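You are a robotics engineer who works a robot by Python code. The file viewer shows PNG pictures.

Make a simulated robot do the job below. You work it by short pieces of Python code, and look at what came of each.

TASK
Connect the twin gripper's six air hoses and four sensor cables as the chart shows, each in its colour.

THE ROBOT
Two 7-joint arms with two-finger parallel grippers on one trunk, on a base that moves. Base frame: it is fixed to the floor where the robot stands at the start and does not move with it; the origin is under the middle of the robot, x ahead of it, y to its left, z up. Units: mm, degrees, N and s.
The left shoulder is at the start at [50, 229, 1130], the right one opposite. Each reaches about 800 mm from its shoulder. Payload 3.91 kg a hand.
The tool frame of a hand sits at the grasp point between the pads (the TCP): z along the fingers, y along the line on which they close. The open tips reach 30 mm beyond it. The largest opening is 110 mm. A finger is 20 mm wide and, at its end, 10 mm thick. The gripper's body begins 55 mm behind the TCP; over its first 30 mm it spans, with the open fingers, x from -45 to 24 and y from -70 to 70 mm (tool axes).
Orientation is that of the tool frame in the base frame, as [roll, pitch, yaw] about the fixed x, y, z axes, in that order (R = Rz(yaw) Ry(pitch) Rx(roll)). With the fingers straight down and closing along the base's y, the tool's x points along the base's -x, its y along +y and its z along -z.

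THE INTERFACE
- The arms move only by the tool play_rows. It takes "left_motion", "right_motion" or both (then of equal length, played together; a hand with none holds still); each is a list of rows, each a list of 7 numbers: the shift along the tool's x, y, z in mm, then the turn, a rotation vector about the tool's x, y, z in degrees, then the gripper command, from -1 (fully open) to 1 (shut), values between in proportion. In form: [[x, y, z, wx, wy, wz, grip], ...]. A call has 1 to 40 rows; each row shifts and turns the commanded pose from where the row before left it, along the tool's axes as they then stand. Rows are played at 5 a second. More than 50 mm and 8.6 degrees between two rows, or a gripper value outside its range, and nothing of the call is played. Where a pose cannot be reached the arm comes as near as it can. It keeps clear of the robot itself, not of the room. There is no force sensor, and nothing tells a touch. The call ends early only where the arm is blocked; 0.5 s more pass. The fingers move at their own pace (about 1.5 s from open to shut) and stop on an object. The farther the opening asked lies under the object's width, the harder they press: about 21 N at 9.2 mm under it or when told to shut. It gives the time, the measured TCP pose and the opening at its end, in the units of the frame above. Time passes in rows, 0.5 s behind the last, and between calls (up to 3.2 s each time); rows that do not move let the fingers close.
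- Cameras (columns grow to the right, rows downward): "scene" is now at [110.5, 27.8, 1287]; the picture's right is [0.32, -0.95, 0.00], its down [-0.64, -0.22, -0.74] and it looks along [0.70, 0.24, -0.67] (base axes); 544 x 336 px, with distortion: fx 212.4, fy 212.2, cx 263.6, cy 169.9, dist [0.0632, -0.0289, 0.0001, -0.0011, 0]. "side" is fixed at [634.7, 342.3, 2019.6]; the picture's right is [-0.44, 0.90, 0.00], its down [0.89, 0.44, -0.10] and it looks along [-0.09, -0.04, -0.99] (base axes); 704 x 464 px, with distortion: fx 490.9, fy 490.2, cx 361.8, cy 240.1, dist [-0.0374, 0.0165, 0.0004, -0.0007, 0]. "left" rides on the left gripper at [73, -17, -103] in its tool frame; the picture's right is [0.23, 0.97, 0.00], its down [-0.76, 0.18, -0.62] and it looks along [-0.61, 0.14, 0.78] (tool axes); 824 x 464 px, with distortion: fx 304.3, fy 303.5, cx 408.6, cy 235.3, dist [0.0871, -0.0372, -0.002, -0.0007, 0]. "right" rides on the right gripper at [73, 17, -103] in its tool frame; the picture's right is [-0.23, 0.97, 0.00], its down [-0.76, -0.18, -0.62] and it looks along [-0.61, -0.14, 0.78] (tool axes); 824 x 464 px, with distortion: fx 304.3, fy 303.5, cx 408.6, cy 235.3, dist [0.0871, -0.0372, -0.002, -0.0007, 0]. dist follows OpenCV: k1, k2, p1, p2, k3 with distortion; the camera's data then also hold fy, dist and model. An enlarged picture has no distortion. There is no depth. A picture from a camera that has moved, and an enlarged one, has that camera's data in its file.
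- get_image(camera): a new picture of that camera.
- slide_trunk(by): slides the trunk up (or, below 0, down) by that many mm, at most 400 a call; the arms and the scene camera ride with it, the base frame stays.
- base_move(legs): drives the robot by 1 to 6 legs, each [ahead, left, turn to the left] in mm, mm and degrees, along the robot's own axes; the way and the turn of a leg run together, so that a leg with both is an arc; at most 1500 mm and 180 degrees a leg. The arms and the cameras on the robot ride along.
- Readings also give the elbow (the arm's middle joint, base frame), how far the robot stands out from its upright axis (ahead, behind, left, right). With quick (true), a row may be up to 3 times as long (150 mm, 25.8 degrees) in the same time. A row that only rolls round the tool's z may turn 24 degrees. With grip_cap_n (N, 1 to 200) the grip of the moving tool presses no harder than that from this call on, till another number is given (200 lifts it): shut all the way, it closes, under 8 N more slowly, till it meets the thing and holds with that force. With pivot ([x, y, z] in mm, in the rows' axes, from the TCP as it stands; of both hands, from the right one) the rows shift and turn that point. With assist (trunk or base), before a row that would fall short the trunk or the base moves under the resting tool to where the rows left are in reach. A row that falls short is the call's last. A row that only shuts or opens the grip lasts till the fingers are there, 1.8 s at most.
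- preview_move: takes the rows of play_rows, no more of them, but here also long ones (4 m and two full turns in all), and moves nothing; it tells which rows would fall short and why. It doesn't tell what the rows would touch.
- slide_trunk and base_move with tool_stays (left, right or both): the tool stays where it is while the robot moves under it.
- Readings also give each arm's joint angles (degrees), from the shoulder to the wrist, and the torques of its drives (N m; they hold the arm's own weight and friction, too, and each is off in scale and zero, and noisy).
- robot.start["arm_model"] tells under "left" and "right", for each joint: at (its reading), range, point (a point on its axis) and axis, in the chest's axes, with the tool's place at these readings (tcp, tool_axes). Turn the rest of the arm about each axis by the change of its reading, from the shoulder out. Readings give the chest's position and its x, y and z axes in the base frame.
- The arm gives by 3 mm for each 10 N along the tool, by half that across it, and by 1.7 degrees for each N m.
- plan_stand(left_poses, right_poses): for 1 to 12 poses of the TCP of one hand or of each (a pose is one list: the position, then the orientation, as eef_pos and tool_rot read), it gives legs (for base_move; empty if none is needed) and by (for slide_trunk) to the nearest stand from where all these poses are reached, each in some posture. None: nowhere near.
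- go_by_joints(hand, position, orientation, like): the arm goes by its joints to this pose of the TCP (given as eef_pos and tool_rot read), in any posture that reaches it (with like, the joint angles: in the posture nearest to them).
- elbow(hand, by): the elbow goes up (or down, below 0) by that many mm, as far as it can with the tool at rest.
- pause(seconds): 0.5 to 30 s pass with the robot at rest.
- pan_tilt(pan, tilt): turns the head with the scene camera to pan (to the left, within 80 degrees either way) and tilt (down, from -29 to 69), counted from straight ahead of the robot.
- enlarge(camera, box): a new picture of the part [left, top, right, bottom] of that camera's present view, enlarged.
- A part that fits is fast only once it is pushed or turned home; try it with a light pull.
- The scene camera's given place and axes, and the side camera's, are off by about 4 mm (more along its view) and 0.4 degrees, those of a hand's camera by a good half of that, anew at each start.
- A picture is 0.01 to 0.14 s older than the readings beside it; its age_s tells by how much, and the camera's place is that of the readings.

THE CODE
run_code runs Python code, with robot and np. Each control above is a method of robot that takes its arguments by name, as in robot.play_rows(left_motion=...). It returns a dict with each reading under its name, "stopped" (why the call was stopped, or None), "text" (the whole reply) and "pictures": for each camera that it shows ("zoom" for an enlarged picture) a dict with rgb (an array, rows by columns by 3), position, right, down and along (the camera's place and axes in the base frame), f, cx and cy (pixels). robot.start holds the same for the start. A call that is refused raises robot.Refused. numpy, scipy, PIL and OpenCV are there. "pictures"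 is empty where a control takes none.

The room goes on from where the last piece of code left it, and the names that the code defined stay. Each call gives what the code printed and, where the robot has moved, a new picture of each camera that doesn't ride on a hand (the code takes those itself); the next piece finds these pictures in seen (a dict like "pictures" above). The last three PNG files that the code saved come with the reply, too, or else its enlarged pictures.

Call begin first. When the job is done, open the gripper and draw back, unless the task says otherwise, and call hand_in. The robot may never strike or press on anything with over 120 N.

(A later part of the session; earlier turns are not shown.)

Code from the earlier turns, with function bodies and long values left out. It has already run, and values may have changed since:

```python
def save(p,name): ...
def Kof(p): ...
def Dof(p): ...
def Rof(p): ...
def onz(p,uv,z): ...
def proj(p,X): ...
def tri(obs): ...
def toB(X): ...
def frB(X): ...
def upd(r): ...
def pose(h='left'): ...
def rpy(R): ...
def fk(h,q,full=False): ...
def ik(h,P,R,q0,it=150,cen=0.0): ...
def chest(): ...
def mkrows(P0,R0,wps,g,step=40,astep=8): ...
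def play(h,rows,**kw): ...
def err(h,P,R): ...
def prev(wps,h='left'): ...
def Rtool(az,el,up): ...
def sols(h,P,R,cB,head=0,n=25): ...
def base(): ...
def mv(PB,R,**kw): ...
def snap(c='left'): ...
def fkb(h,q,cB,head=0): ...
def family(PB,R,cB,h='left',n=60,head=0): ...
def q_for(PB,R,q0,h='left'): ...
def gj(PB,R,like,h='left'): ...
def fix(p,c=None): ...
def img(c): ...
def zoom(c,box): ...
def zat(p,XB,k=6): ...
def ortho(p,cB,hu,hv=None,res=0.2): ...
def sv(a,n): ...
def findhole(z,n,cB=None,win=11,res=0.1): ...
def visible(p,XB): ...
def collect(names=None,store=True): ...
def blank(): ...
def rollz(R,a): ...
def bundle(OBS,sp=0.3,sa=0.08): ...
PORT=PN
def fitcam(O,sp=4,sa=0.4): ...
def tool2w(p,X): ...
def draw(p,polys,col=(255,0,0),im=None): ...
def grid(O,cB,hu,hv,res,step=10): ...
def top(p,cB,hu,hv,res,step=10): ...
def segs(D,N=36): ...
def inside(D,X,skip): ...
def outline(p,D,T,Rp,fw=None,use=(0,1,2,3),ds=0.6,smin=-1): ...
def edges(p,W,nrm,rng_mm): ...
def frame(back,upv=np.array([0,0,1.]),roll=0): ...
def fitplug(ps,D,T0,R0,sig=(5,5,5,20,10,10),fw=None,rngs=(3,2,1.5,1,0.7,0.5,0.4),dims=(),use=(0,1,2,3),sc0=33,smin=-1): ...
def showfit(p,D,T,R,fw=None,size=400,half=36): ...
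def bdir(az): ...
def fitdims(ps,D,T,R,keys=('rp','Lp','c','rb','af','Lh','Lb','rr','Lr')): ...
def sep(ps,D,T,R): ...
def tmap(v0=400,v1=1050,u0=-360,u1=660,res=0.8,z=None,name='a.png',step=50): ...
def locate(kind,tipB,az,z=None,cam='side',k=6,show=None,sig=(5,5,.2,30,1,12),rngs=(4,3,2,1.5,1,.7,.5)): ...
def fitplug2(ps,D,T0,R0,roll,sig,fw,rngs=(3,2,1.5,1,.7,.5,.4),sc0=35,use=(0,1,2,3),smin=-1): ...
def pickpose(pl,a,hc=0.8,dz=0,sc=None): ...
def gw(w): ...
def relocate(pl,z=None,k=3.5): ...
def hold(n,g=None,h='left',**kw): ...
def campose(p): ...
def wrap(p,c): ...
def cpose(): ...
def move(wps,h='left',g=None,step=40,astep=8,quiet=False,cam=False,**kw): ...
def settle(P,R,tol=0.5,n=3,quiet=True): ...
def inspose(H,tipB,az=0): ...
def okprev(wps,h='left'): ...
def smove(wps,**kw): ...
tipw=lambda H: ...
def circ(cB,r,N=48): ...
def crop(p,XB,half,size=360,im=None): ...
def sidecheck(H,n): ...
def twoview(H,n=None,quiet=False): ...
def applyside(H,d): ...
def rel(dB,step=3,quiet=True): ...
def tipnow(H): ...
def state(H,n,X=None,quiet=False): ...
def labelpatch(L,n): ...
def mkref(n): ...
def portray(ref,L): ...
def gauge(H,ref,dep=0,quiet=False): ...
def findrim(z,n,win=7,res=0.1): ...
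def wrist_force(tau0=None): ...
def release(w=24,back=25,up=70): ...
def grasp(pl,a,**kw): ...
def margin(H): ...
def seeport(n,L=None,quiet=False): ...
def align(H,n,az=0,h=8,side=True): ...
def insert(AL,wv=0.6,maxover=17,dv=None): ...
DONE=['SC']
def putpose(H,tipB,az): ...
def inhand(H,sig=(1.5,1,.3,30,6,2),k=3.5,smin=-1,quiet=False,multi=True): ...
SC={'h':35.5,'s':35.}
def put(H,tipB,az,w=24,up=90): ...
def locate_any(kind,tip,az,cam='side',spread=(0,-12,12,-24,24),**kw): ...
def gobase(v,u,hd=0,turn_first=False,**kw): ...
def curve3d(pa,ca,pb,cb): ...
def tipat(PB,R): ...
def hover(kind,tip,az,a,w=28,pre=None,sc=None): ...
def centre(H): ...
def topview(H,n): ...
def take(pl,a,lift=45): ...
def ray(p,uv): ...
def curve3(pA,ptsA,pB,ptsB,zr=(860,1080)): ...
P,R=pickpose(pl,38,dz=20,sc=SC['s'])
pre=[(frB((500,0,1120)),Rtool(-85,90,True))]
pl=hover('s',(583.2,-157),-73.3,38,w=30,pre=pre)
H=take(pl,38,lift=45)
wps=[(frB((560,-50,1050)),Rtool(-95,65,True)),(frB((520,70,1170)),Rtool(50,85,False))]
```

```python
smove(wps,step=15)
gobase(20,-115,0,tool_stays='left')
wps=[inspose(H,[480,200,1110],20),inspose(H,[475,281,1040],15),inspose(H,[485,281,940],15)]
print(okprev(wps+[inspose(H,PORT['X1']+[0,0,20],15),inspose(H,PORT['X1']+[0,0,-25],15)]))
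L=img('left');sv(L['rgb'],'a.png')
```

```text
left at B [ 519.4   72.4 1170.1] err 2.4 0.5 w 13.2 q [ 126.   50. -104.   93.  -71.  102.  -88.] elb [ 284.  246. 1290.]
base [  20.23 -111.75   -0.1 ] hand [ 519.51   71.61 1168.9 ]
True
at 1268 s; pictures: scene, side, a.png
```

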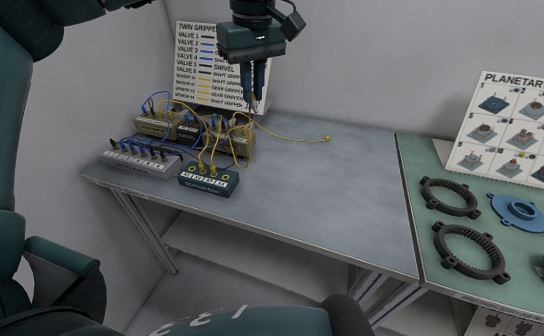

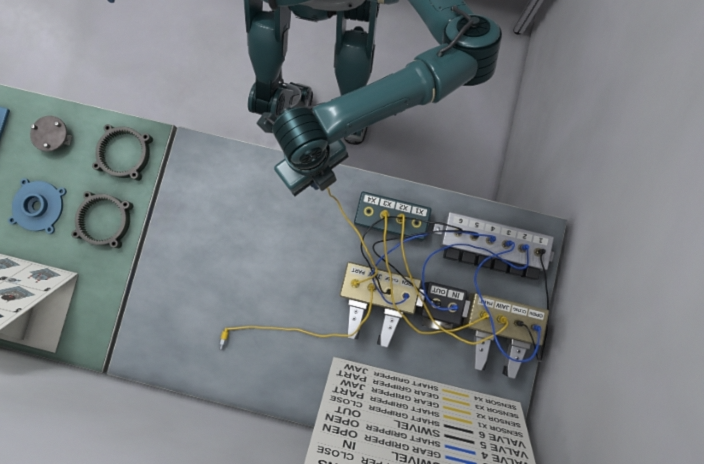

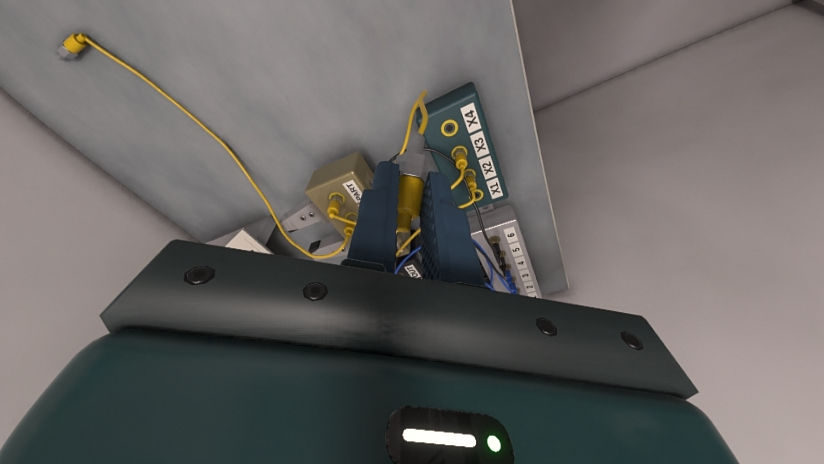

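```python
smove(wps[:2],step=12)
L=img('left');sv(L['rgb'],'a.png')
smove([wps[2],inspose(H,[495,281,905],15)],step=12)
L=img('left');sv(zat(L,np.array([520,280,910]),1.8)['rgb'],'b.png')
S=img('side');z1=zat(S,np.array([580,240,930]),3.2);sv(z1['rgb'],'c.png')
```

```text
left at B [ 454.9  274.6 1093.4] err 1.0 0.3 w 13.2 q [ 124.   86. -109.  126. -110.   79. -124.] elb [ 109.  424. 1183.]
left at B [473.8 275.9 958.3] err 0.9 0.2 w 13.3 q [ 105.   83. -119.  123. -132.   59. -110.] elb [ 124.  421. 1174.]
at 1275 s; pictures: scene, side, a.png, b.png, c.png
```

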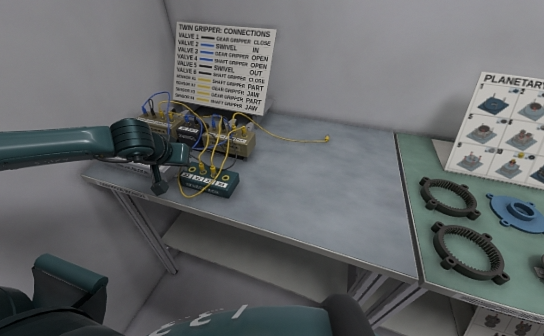

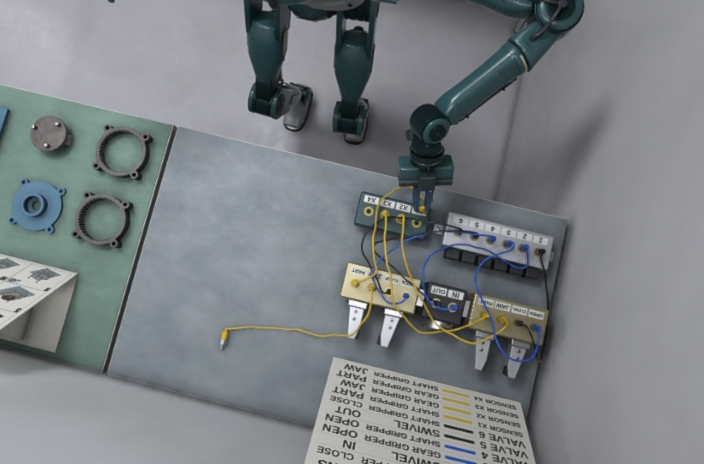

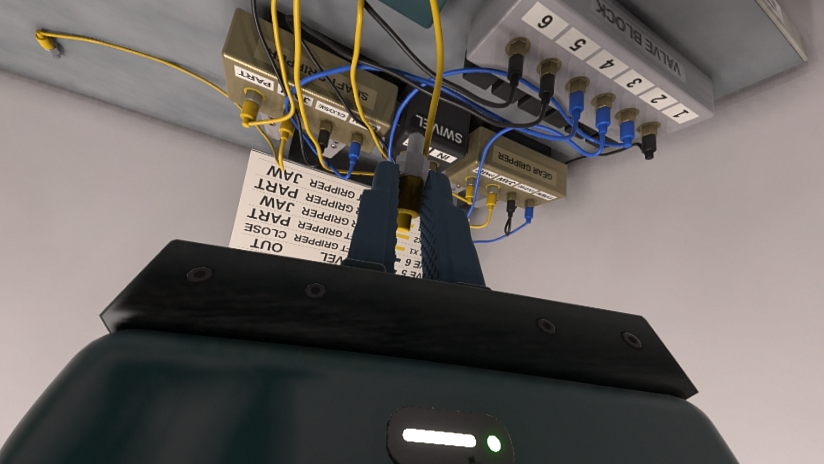

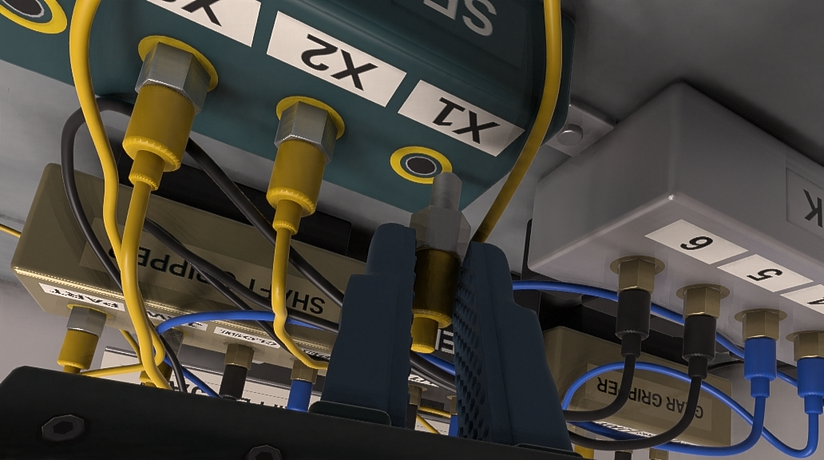

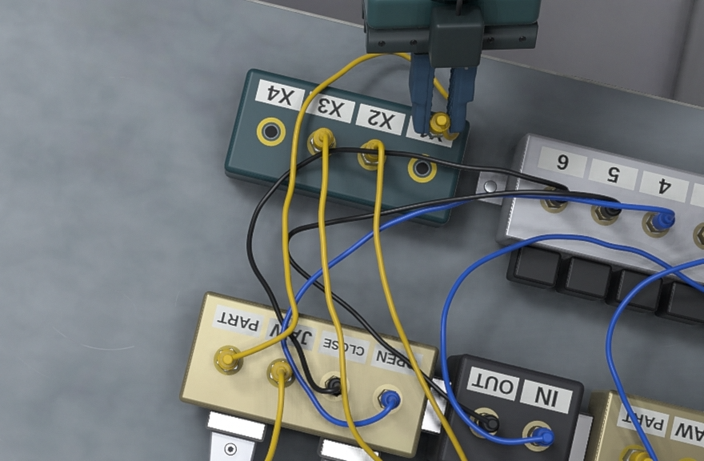

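```python
smove([inspose(H,PORT['X1']+[0,0,14],15)],step=6)
AL=align(H,'X1',15)
L=img('left');sv(zat(L,np.array([518,280,905]),2.5)['rgb'],'b.png')
```

```text
left at B [498.5 274.6 956.5] err 1.4 0.4 w 13.3 q [ 104.   78. -118.  118. -131.   58. -110.] elb [ 150.  414. 1177.]
in hand: change [ 0.04  0.08 -0.01 -1.92  0.3  -0.19] q 0.78 tip [16.4   0.25 54.79] axis [0.62 0.   0.78] w 13.3
port X1 seen off by [-0.23  1.26  0.38] score 0.62
tip rel (hand cam) [-1.55  0.59  8.  ] margin 5.2
top view: tip rel [-3.18 -0.15  8.38] vs kinematics [-1.4 -2.   0. ] q 1.00
at 1277 s; pictures: scene, side, a.png, b.png
```

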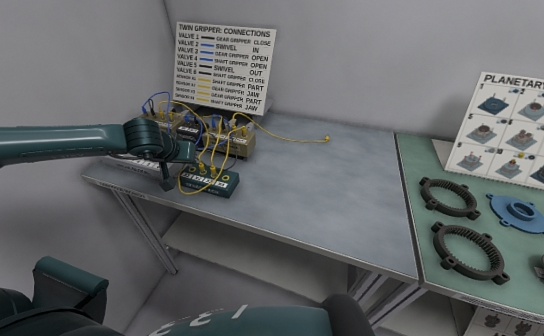

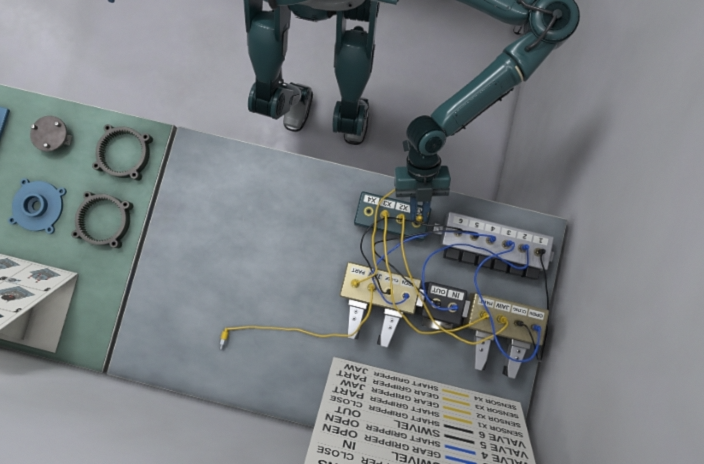

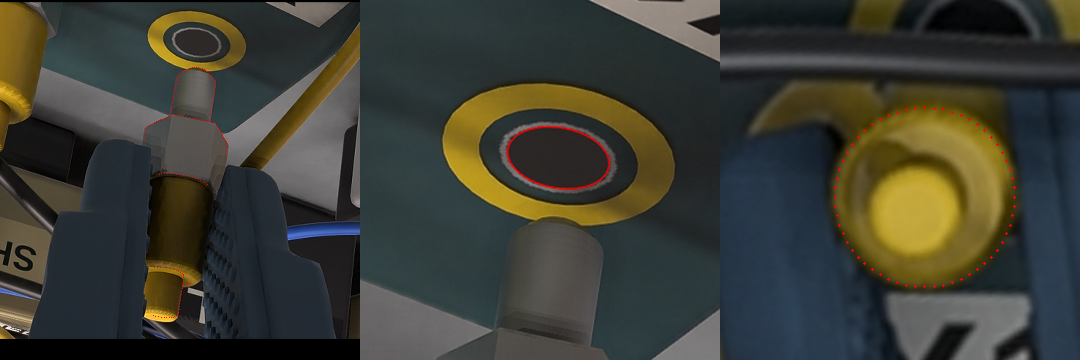

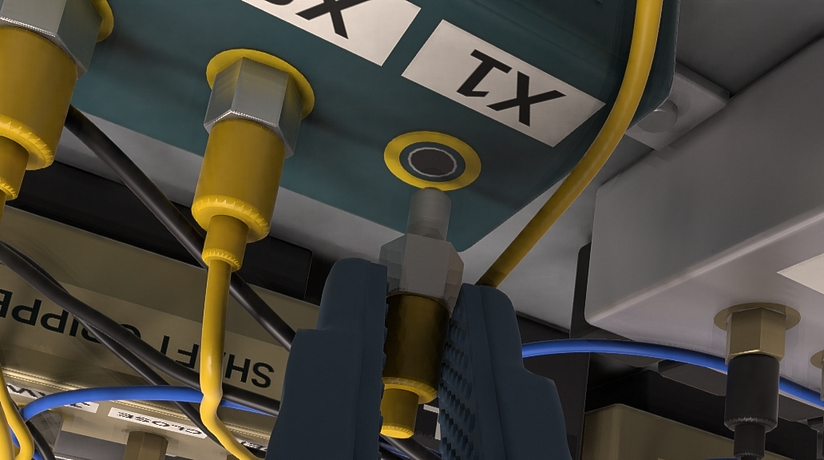

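```python
ok=insert(AL,wv=0.5)
```

```text
depth -4.1 hole-axis [ 0.05 -0.12 -0.  ] match 0.99 tilt [1.14 0.32] slip [ 0.27 -0.02  1.25  0.15] q 0.86 w 13.3
cmd,depth,slip,pitch [(-0.1, -0.2, 0.1, 0.1), (3.9, 3.1, 0.1, 1.2), (7.9, 5.4, 0.1, 0.0), (10.9, 7.8, 0.1, 0.1), (13.9, 9.0, 0.1, 0.1), (16.9, 10.3, 0.1, 0.2), (19.9, 13.8, 0.2, -0.5)] tau [3.18, -2.63, 3.39, 0.62, 0.42, -0.58, 0.03]
depth 14.1 hole-axis [-0.12  0.28 -0.  ] match 0.99 tilt [0.54 0.34] slip [ 0.2  -0.13 -0.53  0.08] q 0.95 w 13.3
pull tau [9.21, -0.52, 8.33, 0.95, -0.4, -0.06, -0.05]
SEATED X1
at 1285 s; pictures: scene, side, a.png
```

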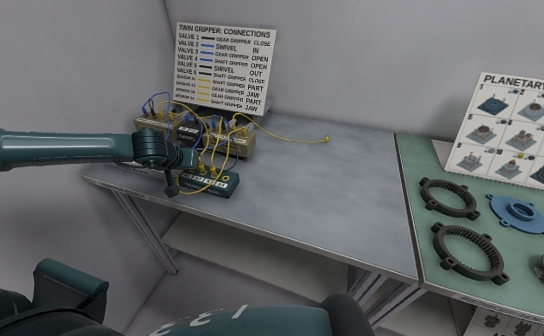

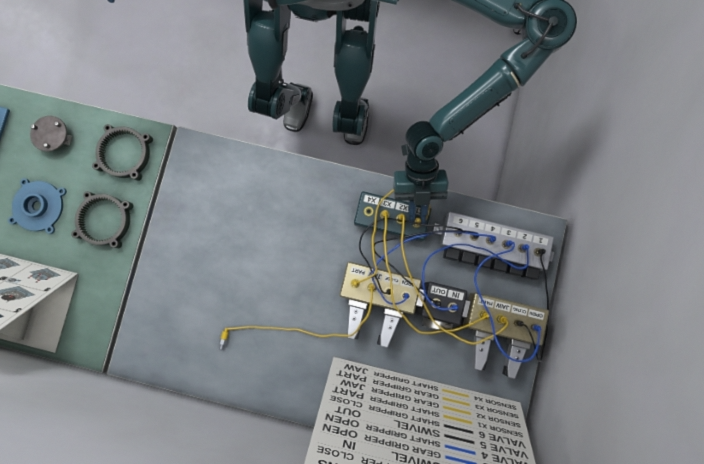

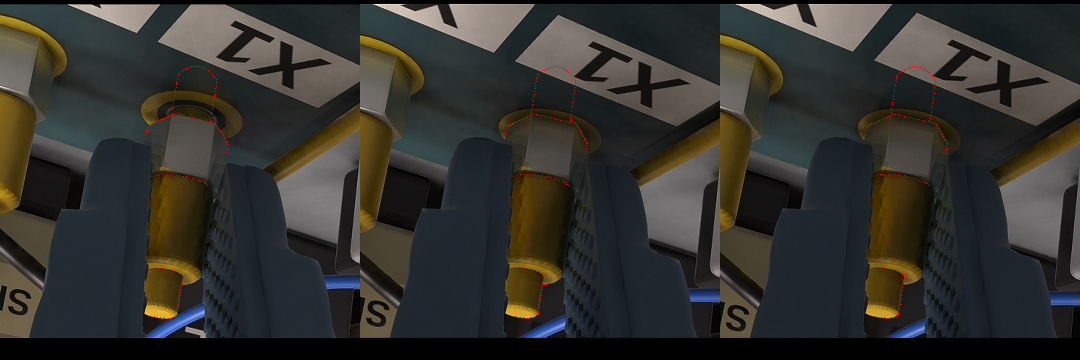

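```python
release(w=25);DONE.append('X1')
smove([(frB((430,240,1060)),Rtool(10,60,False))],step=20)
L=img('left');sv(zat(L,np.array([520,240,905]),1.8)['rgb'],'b.png')
smove([(frB((400,150,1100)),Rtool(5,65,False))],step=25)
tmap(400,1050,-360,660,res=0.9,name='a.png')
```

```text
left at B [ 429.7  237.7 1060. ] err 2.3 0.1 w 25.3 q [ 116.   84. -105.  130. -106.   80. -123.] elb [ 115.  423. 1186.]
left at B [ 399.9  149.7 1099.9] err 0.3 0.0 w 25.3 q [ 125.   70. -103.  134.  -91.   87. -112.] elb [ 170.  404. 1233.]
at 1290 s; pictures: scene, side, b.png, a.png
```

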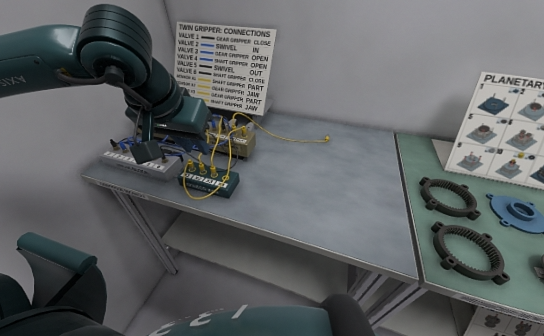

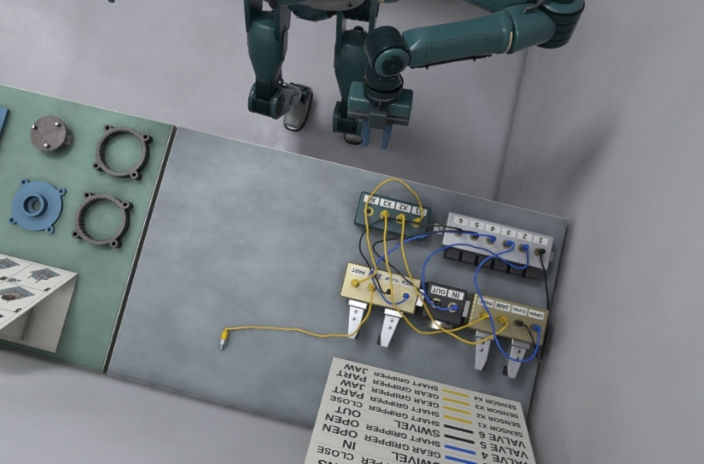

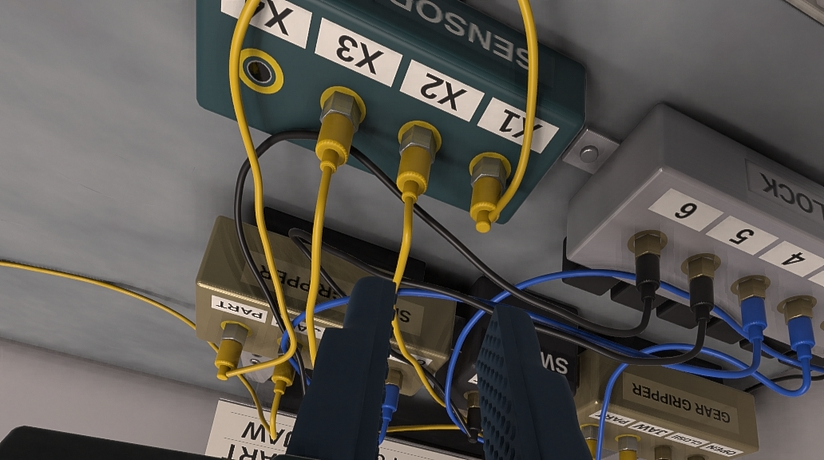

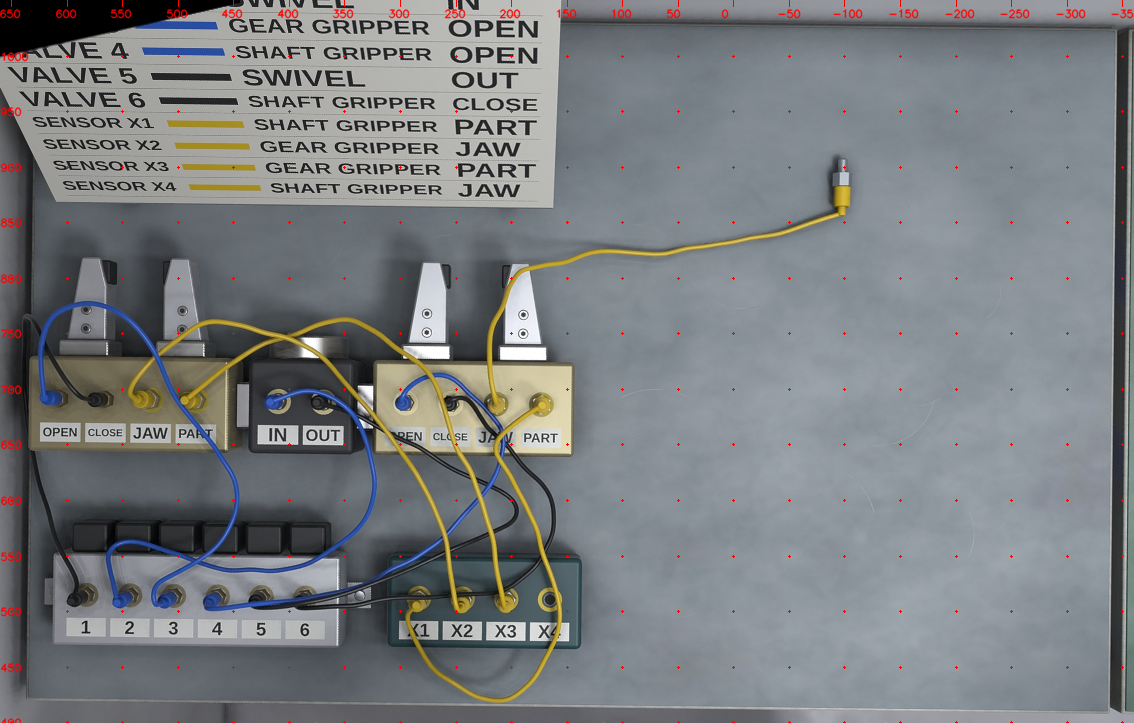

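```python
gobase(100,-150,-30)
pl=locate_any('s',(910,-98),0);print(pl['q'],toB(pl['T']),pl['az']);sv(pl['im'],'a.png')
pre=[(frB((660,-80,1100)),Rtool(-85,90,True)),(frB((780,-100,1050)),Rtool(-30,60,True))]
for a in (38,42,45):
    P,R=pickpose(pl,a,dz=20,sc=SC['s'])
    print(a,okprev(pre+[(P+[0,0,90],R),(P-[0,0,22],R)]))
```

```text
base [  95.22 -148.8   -29.1 ] hand [ 560.98 -109.39 1100.2 ]
plug tip [908.09 -97.55 855.39] az -1.7 q 0.61
0.6101190476190477 [908.09 -97.55 855.39] -1.7450488907820667
38 True
42 True
45 True
at 1293 s; pictures: scene, side, a.png
```

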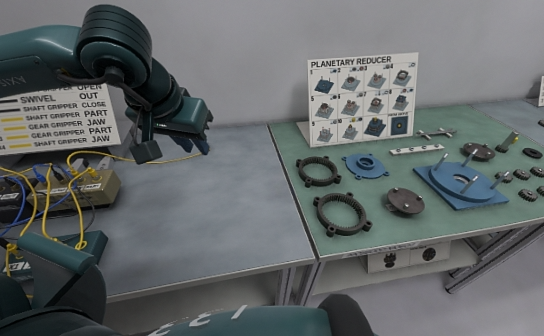

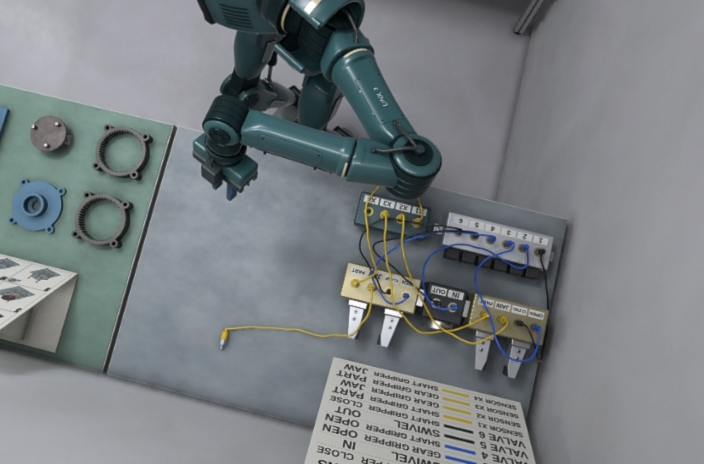

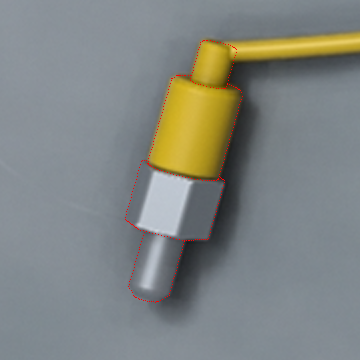

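```python
pl=hover('s',(908.1,-97.5),-1.7,40,w=30,pre=pre)
```

```text
plug tip [908.13 -97.51 855.37] az -1.6 q 0.62
left at B [855.1 -97.4 898. ] err 2.6 0.2 w 30.4 q [  91.   51. -119.   80. -144.   47.   92.] elb [ 549.  118. 1157.]
plug tip [908.34 -95.91 855.66] az -1.4 pitch 0.1 q 0.77
at 1300 s; pictures: scene, side, a.png
```

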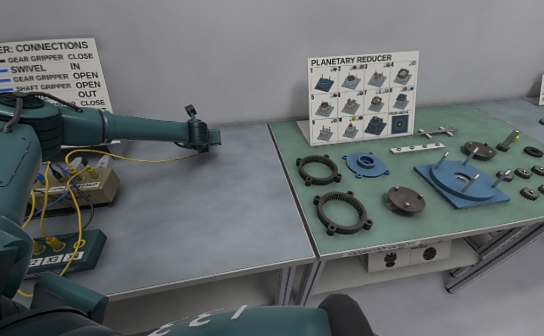

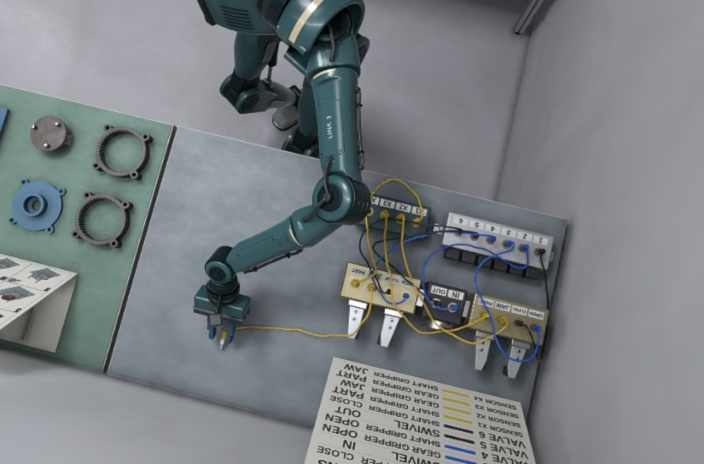

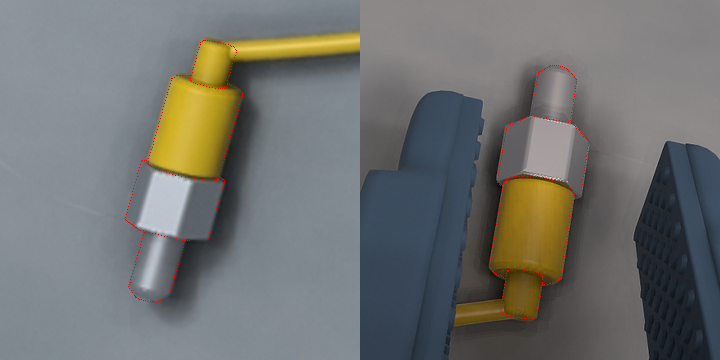

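```python
H=take(pl,40,lift=45)
wps=[(frB((790,-60,1020)),Rtool(-25,55,True)),(frB((680,-30,1090)),Rtool(-95,65,True))]
print(okprev(wps))
```

```text
plug tip [908.48 -95.54 855.81] az -1.2 pitch 0.2 q 0.76
down [-0.29 -0.24  2.12] [ 0.98 -0.44  1.84]
plug tip [910.26 -95.62 855.65] az -1.2 pitch -0.0 q 0.62
width 13.3 in hand tip [16.22 -0.06 54.82] axis [ 0.64 -0.    0.77] corner margin 4.5
in hand: change [-0.02  0.05  0.    2.27  0.21 -0.2 ] q 0.82 tip [16.33  0.11 54.75] axis [ 0.64 -0.    0.77] w 13.3
True
at 1304 s; pictures: scene, side, a.png
```

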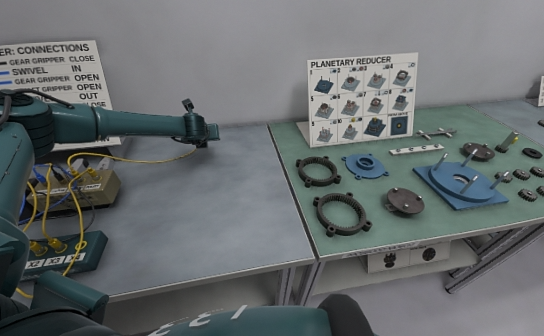

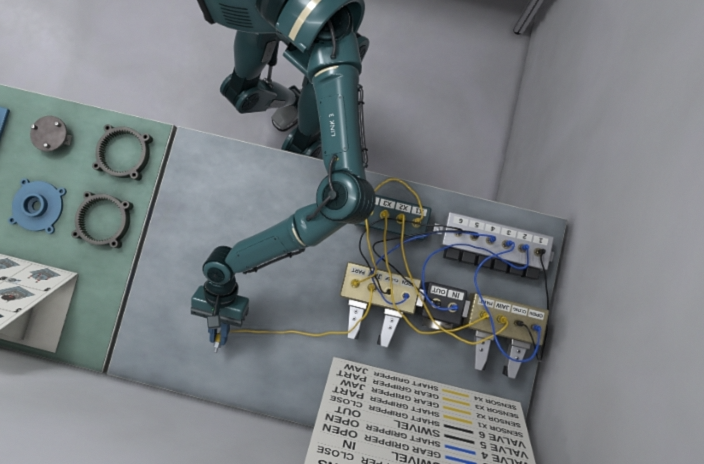

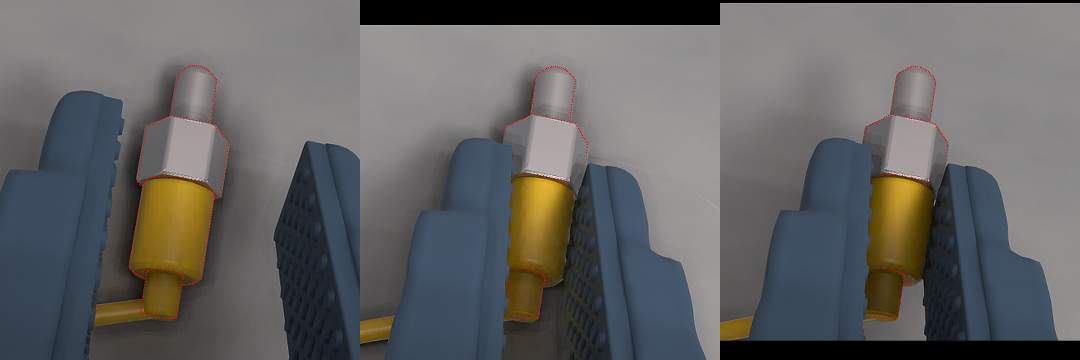

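```python
smove(wps+[(frB((600,-10,1120)),Rtool(-95,65,True))],step=15)
gobase(25,-180,0,tool_stays='left')
wps=[(frB((530,40,1130)),Rtool(50,85,False)),inspose(H,[510,90,1010],20)]
print(okprev(wps+[inspose(H,[512,115,905],20),inspose(H,PORT['X4']+[0,0,14],20),inspose(H,PORT['X4']+[0,0,-25],20)]))
L=img('left');sv(L['rgb'],'a.png')
```

```text
left at B [ 599.8  -10.2 1122.2] err 2.2 0.2 w 13.2 q [119.  89. -96. 111. -64.  92. -38.] elb [ 429.  283. 1182.]
base [  24.71 -184.53   -0.2 ] hand [ 600.84   -7.73 1121.2 ]
True
at 1315 s; pictures: scene, side, a.png
```

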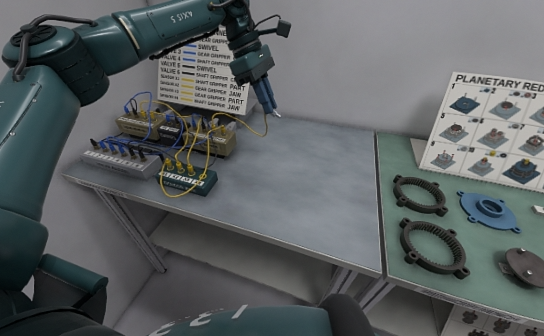

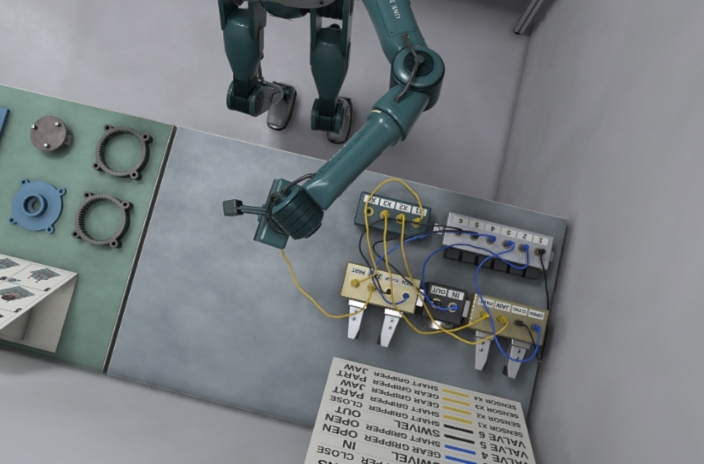

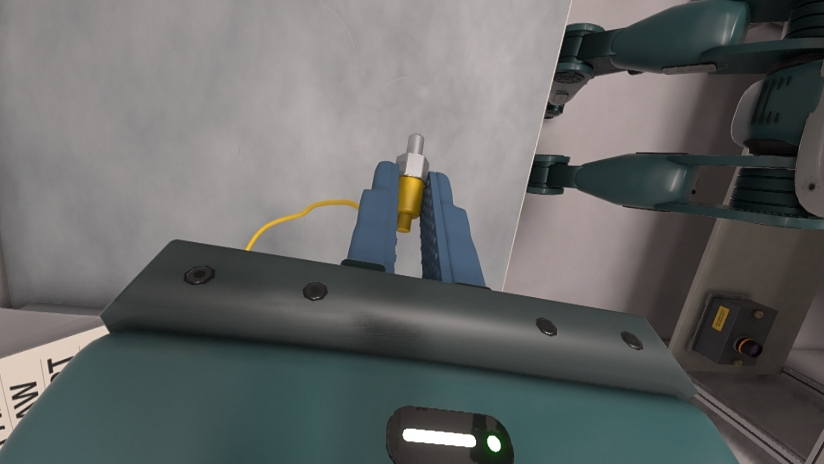

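```python
smove(wps+[inspose(H,[512,110,910],20)],step=14)
L=img('left');sv(zat(L,np.array([516,150,905]),1.6)['rgb'],'a.png')
S=img('side');z1=zat(S,np.array([580,140,930]),3.2);sv(z1['rgb'],'b.png')
```

```text
left at B [491.2 102.3 964.7] err 2.2 0.3 w 13.2 q [ 104.   63. -117.  128. -135.   75.  -84.] elb [ 236.  314. 1192.]
at 1320 s; pictures: scene, side, a.png, b.png
```

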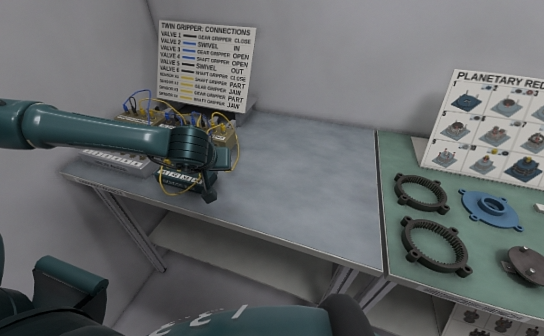

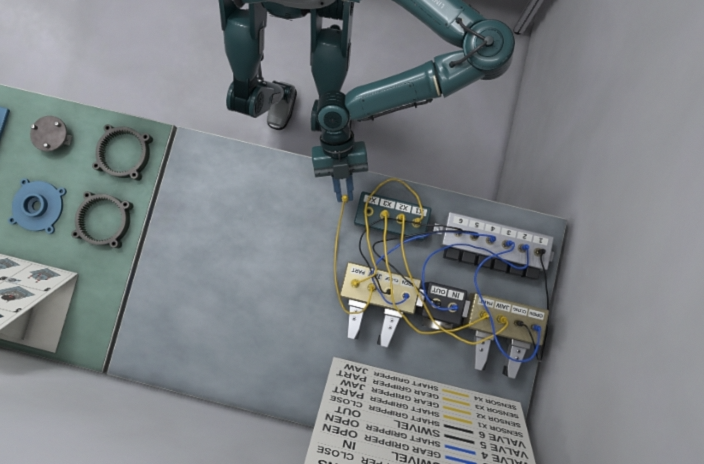

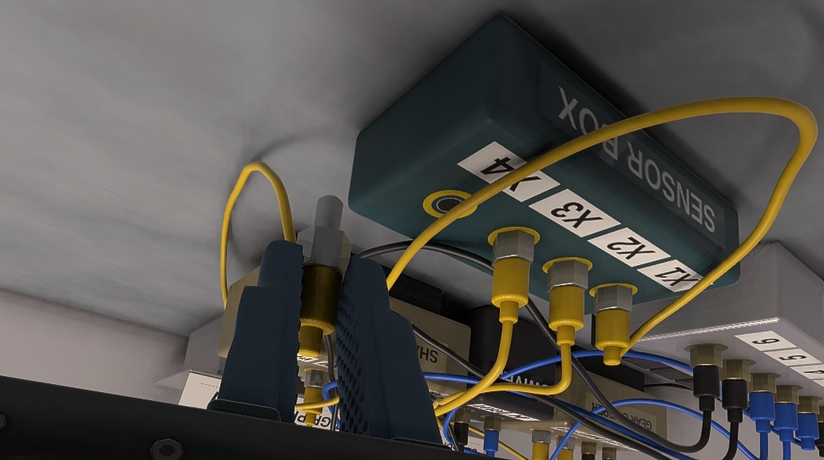

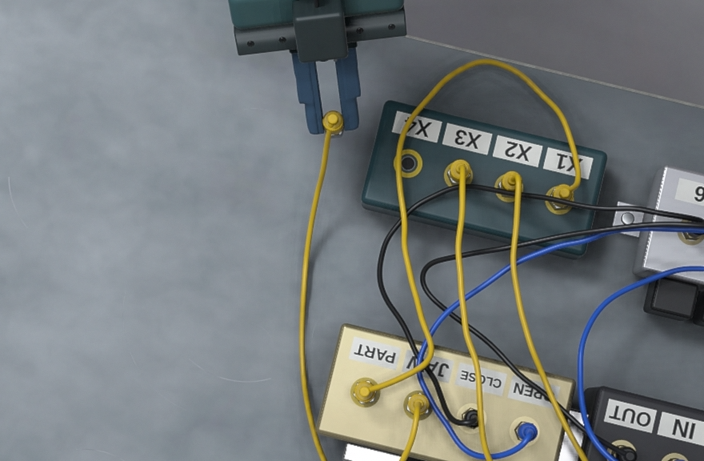

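```python
smove([inspose(H,[514,130,895],20),inspose(H,[515,173,895],20),inspose(H,[516.5,166.4,897],20)],step=5)
AL=align(H,'X4',20)
L=img('left');sv(zat(L,np.array([516,166,900]),2.2)['rgb'],'b.png')
```

```text
left at B [495.5 159.5 949.8] err 0.9 0.4 w 13.2 q [ 102.   72. -118.  125. -139.   67.  -93.] elb [ 192.  336. 1180.]
in hand: change [-0.01  0.04 -0.01 -1.92 -0.13  0.19] q 0.74 tip [16.27  0.04 54.81] axis [ 0.64 -0.    0.77] w 13.2
port X4 seen off by [ 1.05 -0.82  0.87] score 0.95
tip rel (hand cam) [-0.66 -2.04  6.7 ] margin 4.4
top view: tip rel [-3.11 -2.96  7.57] vs kinematics [-3.5 -0.1  0. ] q 1.00
at 1325 s; pictures: scene, side, a.png, b.png
```

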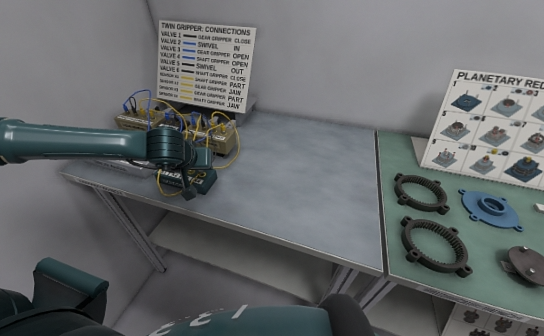

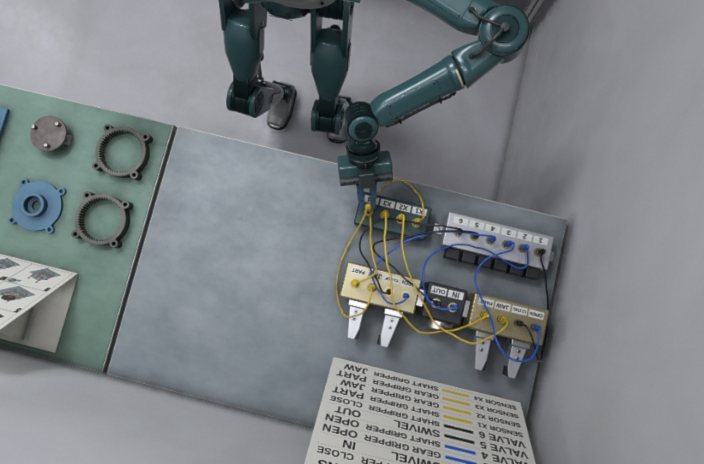

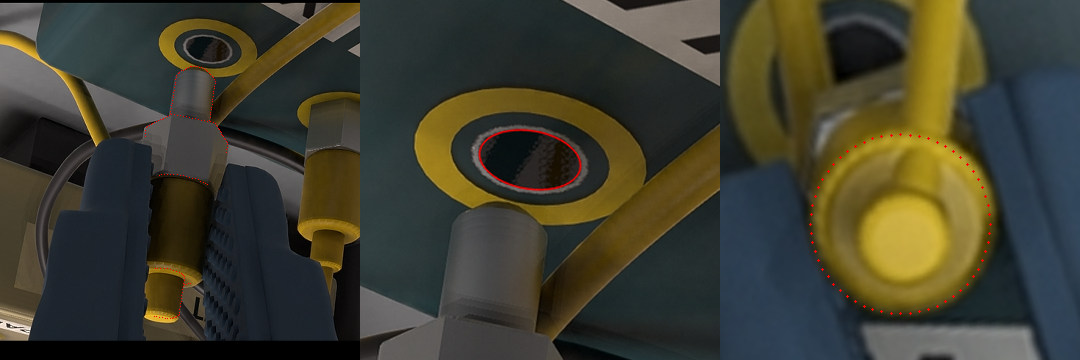

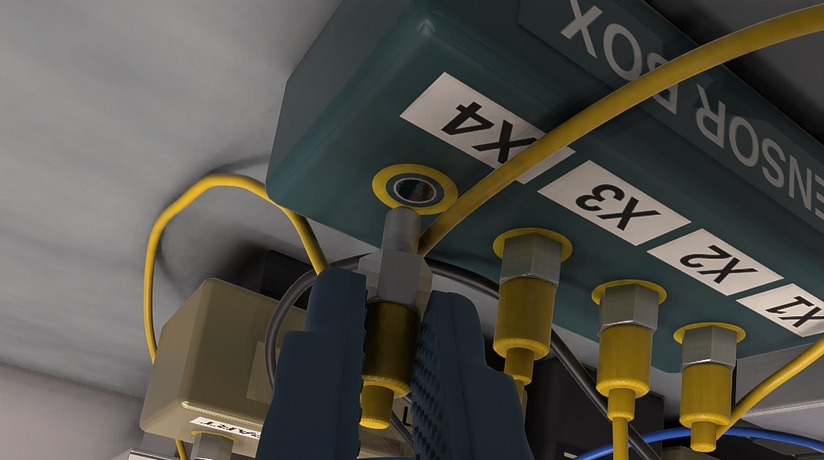

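```python
H=AL['H']
smove([inspose(H,[514,166,930],20),inspose(H,[512,176,930],20)],step=5);hold(3)
L=img('left');A=zat(L,np.array([516,166,900]),2.2)['rgb']
S=img('side');z1=zat(S,np.array([530,170,910]),6);sv(z1['rgb'],'b.png');sv(A,'a.png')
```

```text
left at B [490.1 170.3 983.3] err 2.5 0.2 w 13.2 q [ 106.   76. -115.  127. -132.   70. -100.] elb [ 172.  343. 1183.]
at 1328 s; pictures: scene, side, b.png, a.png
```

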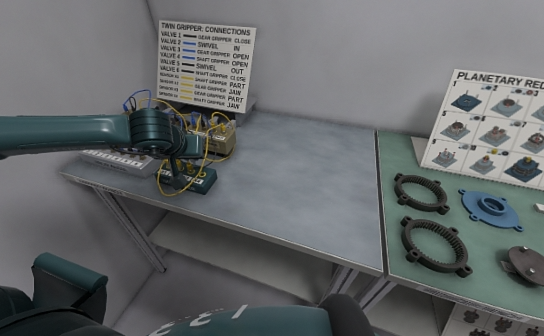

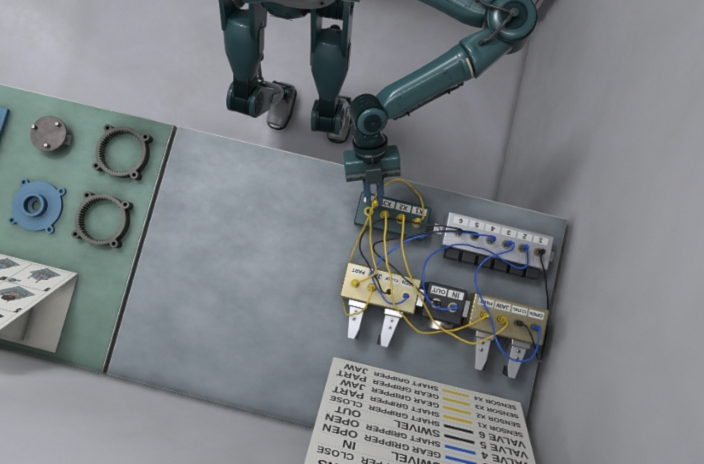

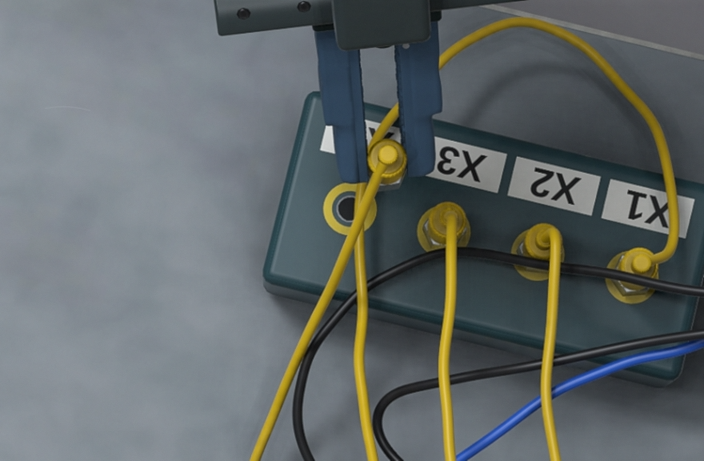

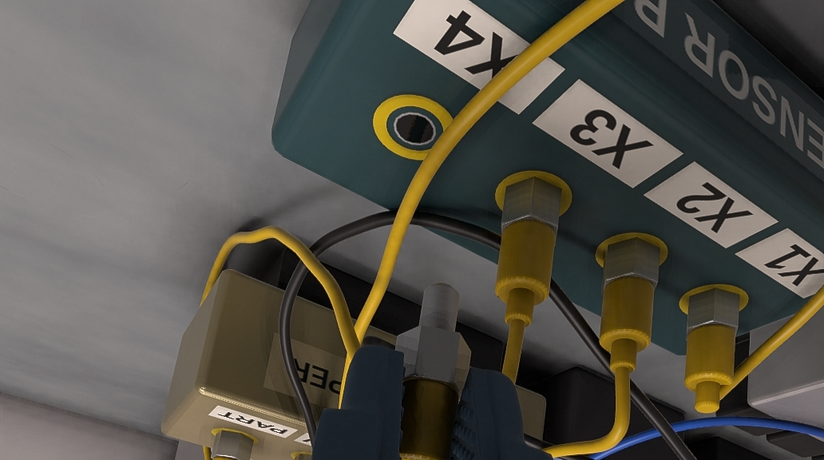

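```python
smove([inspose(H,[494,152,930],20),inspose(H,[494,152,894],20),inspose(H,[494,205,894],20)],step=5);hold(4)
L=img('left');A=zat(L,np.array([510,180,900]),2.2)['rgb']
smove([inspose(H,[494,168,896],20),inspose(H,[516.5,166.4,897],20)],step=5)
AL=align(H,'X4',20)
L=img('left');sv(np.vstack([A,zat(L,np.array([516,166,900]),2.2)['rgb']]),'b.png')
```

```text
left at B [472.4 196.5 945.7] err 1.3 0.4 w 13.2 q [ 101.   82. -118.  127. -140.   64.  -99.] elb [ 144.  352. 1171.]
left at B [498.6 158.7 949. ] err 3.1 0.1 w 13.2 q [  99.   72. -116.  124. -139.   67.  -93.] elb [ 195.  336. 1182.]
in hand: change [-0.02 -0.01 -0.   -2.86 -0.42  0.04] q 0.82 tip [16.08  0.   54.99] axis [ 0.63 -0.01  0.78] w 13.2
port X4 seen off by [ 0.93 -0.98  0.61] score 0.95
tip rel (hand cam) [-2.47 -0.16  8.  ] margin 4.4
top view: tip rel [-3.94 -0.64  8.61] vs kinematics [-2.4  0.5  0. ] q 0.96
at 1337 s; pictures: scene, side, a.png, b.png
```

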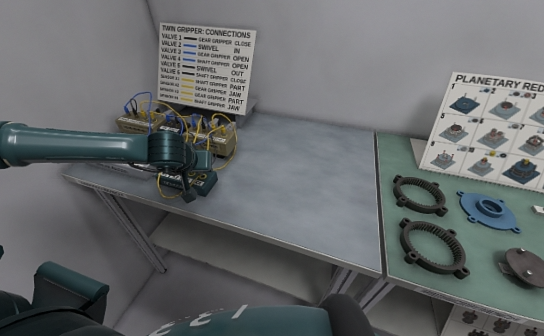

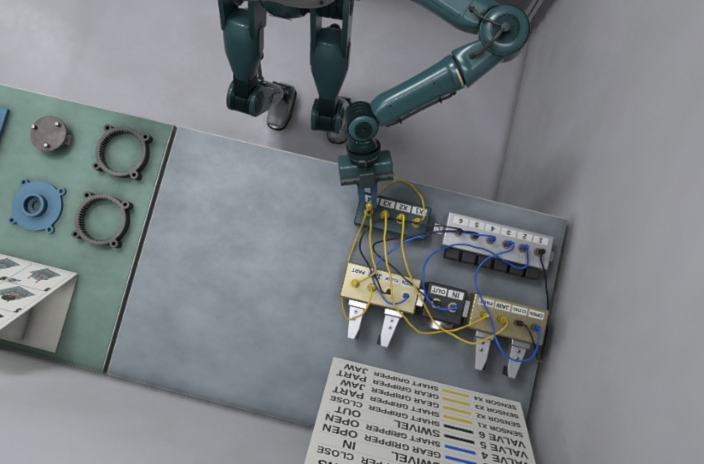

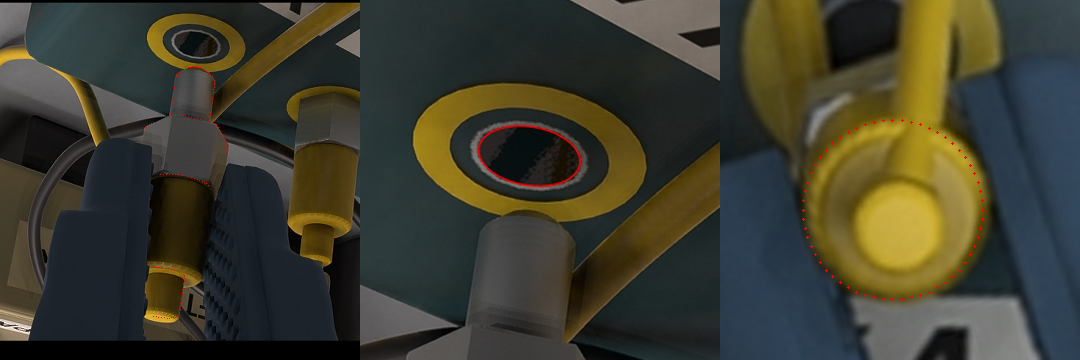

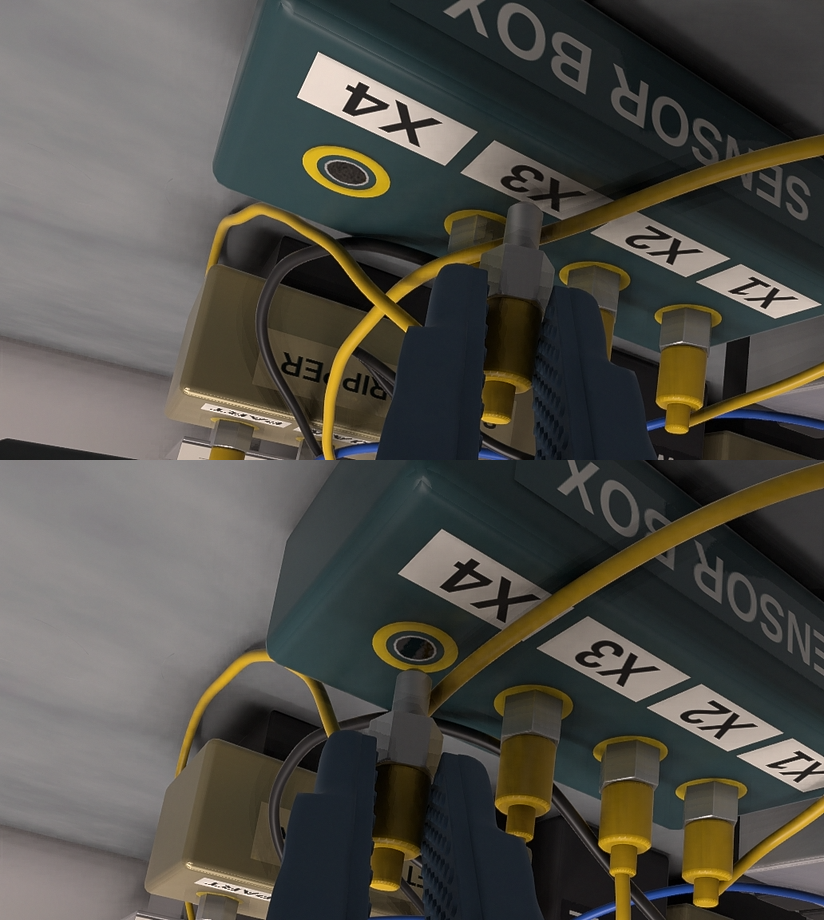

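```python
H=AL['H']
smove([inspose(H,[500,160,900],20),inspose(H,[492,160,928],20),inspose(H,[490,196,928],20),inspose(H,[490,196,894],20),inspose(H,[495,170,894],20),inspose(H,[505,130,893],20),inspose(H,[508,90,893],20)],step=6);hold(4)
L=img('left');A=zat(L,np.array([510,130,900]),1.8)['rgb']
smove([inspose(H,[505,130,896],20),inspose(H,[510,168,897],20)],step=6);hold(3)
L=img('left');sv(np.vstack([A,zat(L,np.array([516,166,900]),2.2)['rgb']]),'a.png')
S=img('side');z1=zat(S,np.array([530,170,910]),6);sv(z1['rgb'],'b.png')
```

```text
left at B [490.6  81.1 947.2] err 3.8 0.4 w 13.2 q [  94.   59. -112.  127. -140.   78.  -80.] elb [ 254.  302. 1179.]
left at B [485.8 161.8 947.5] err 4.4 0.2 w 13.2 q [  94.   74. -111.  126. -140.   68.  -94.] elb [ 184.  338. 1172.]
at 1351 s; pictures: scene, side, a.png, b.png
```

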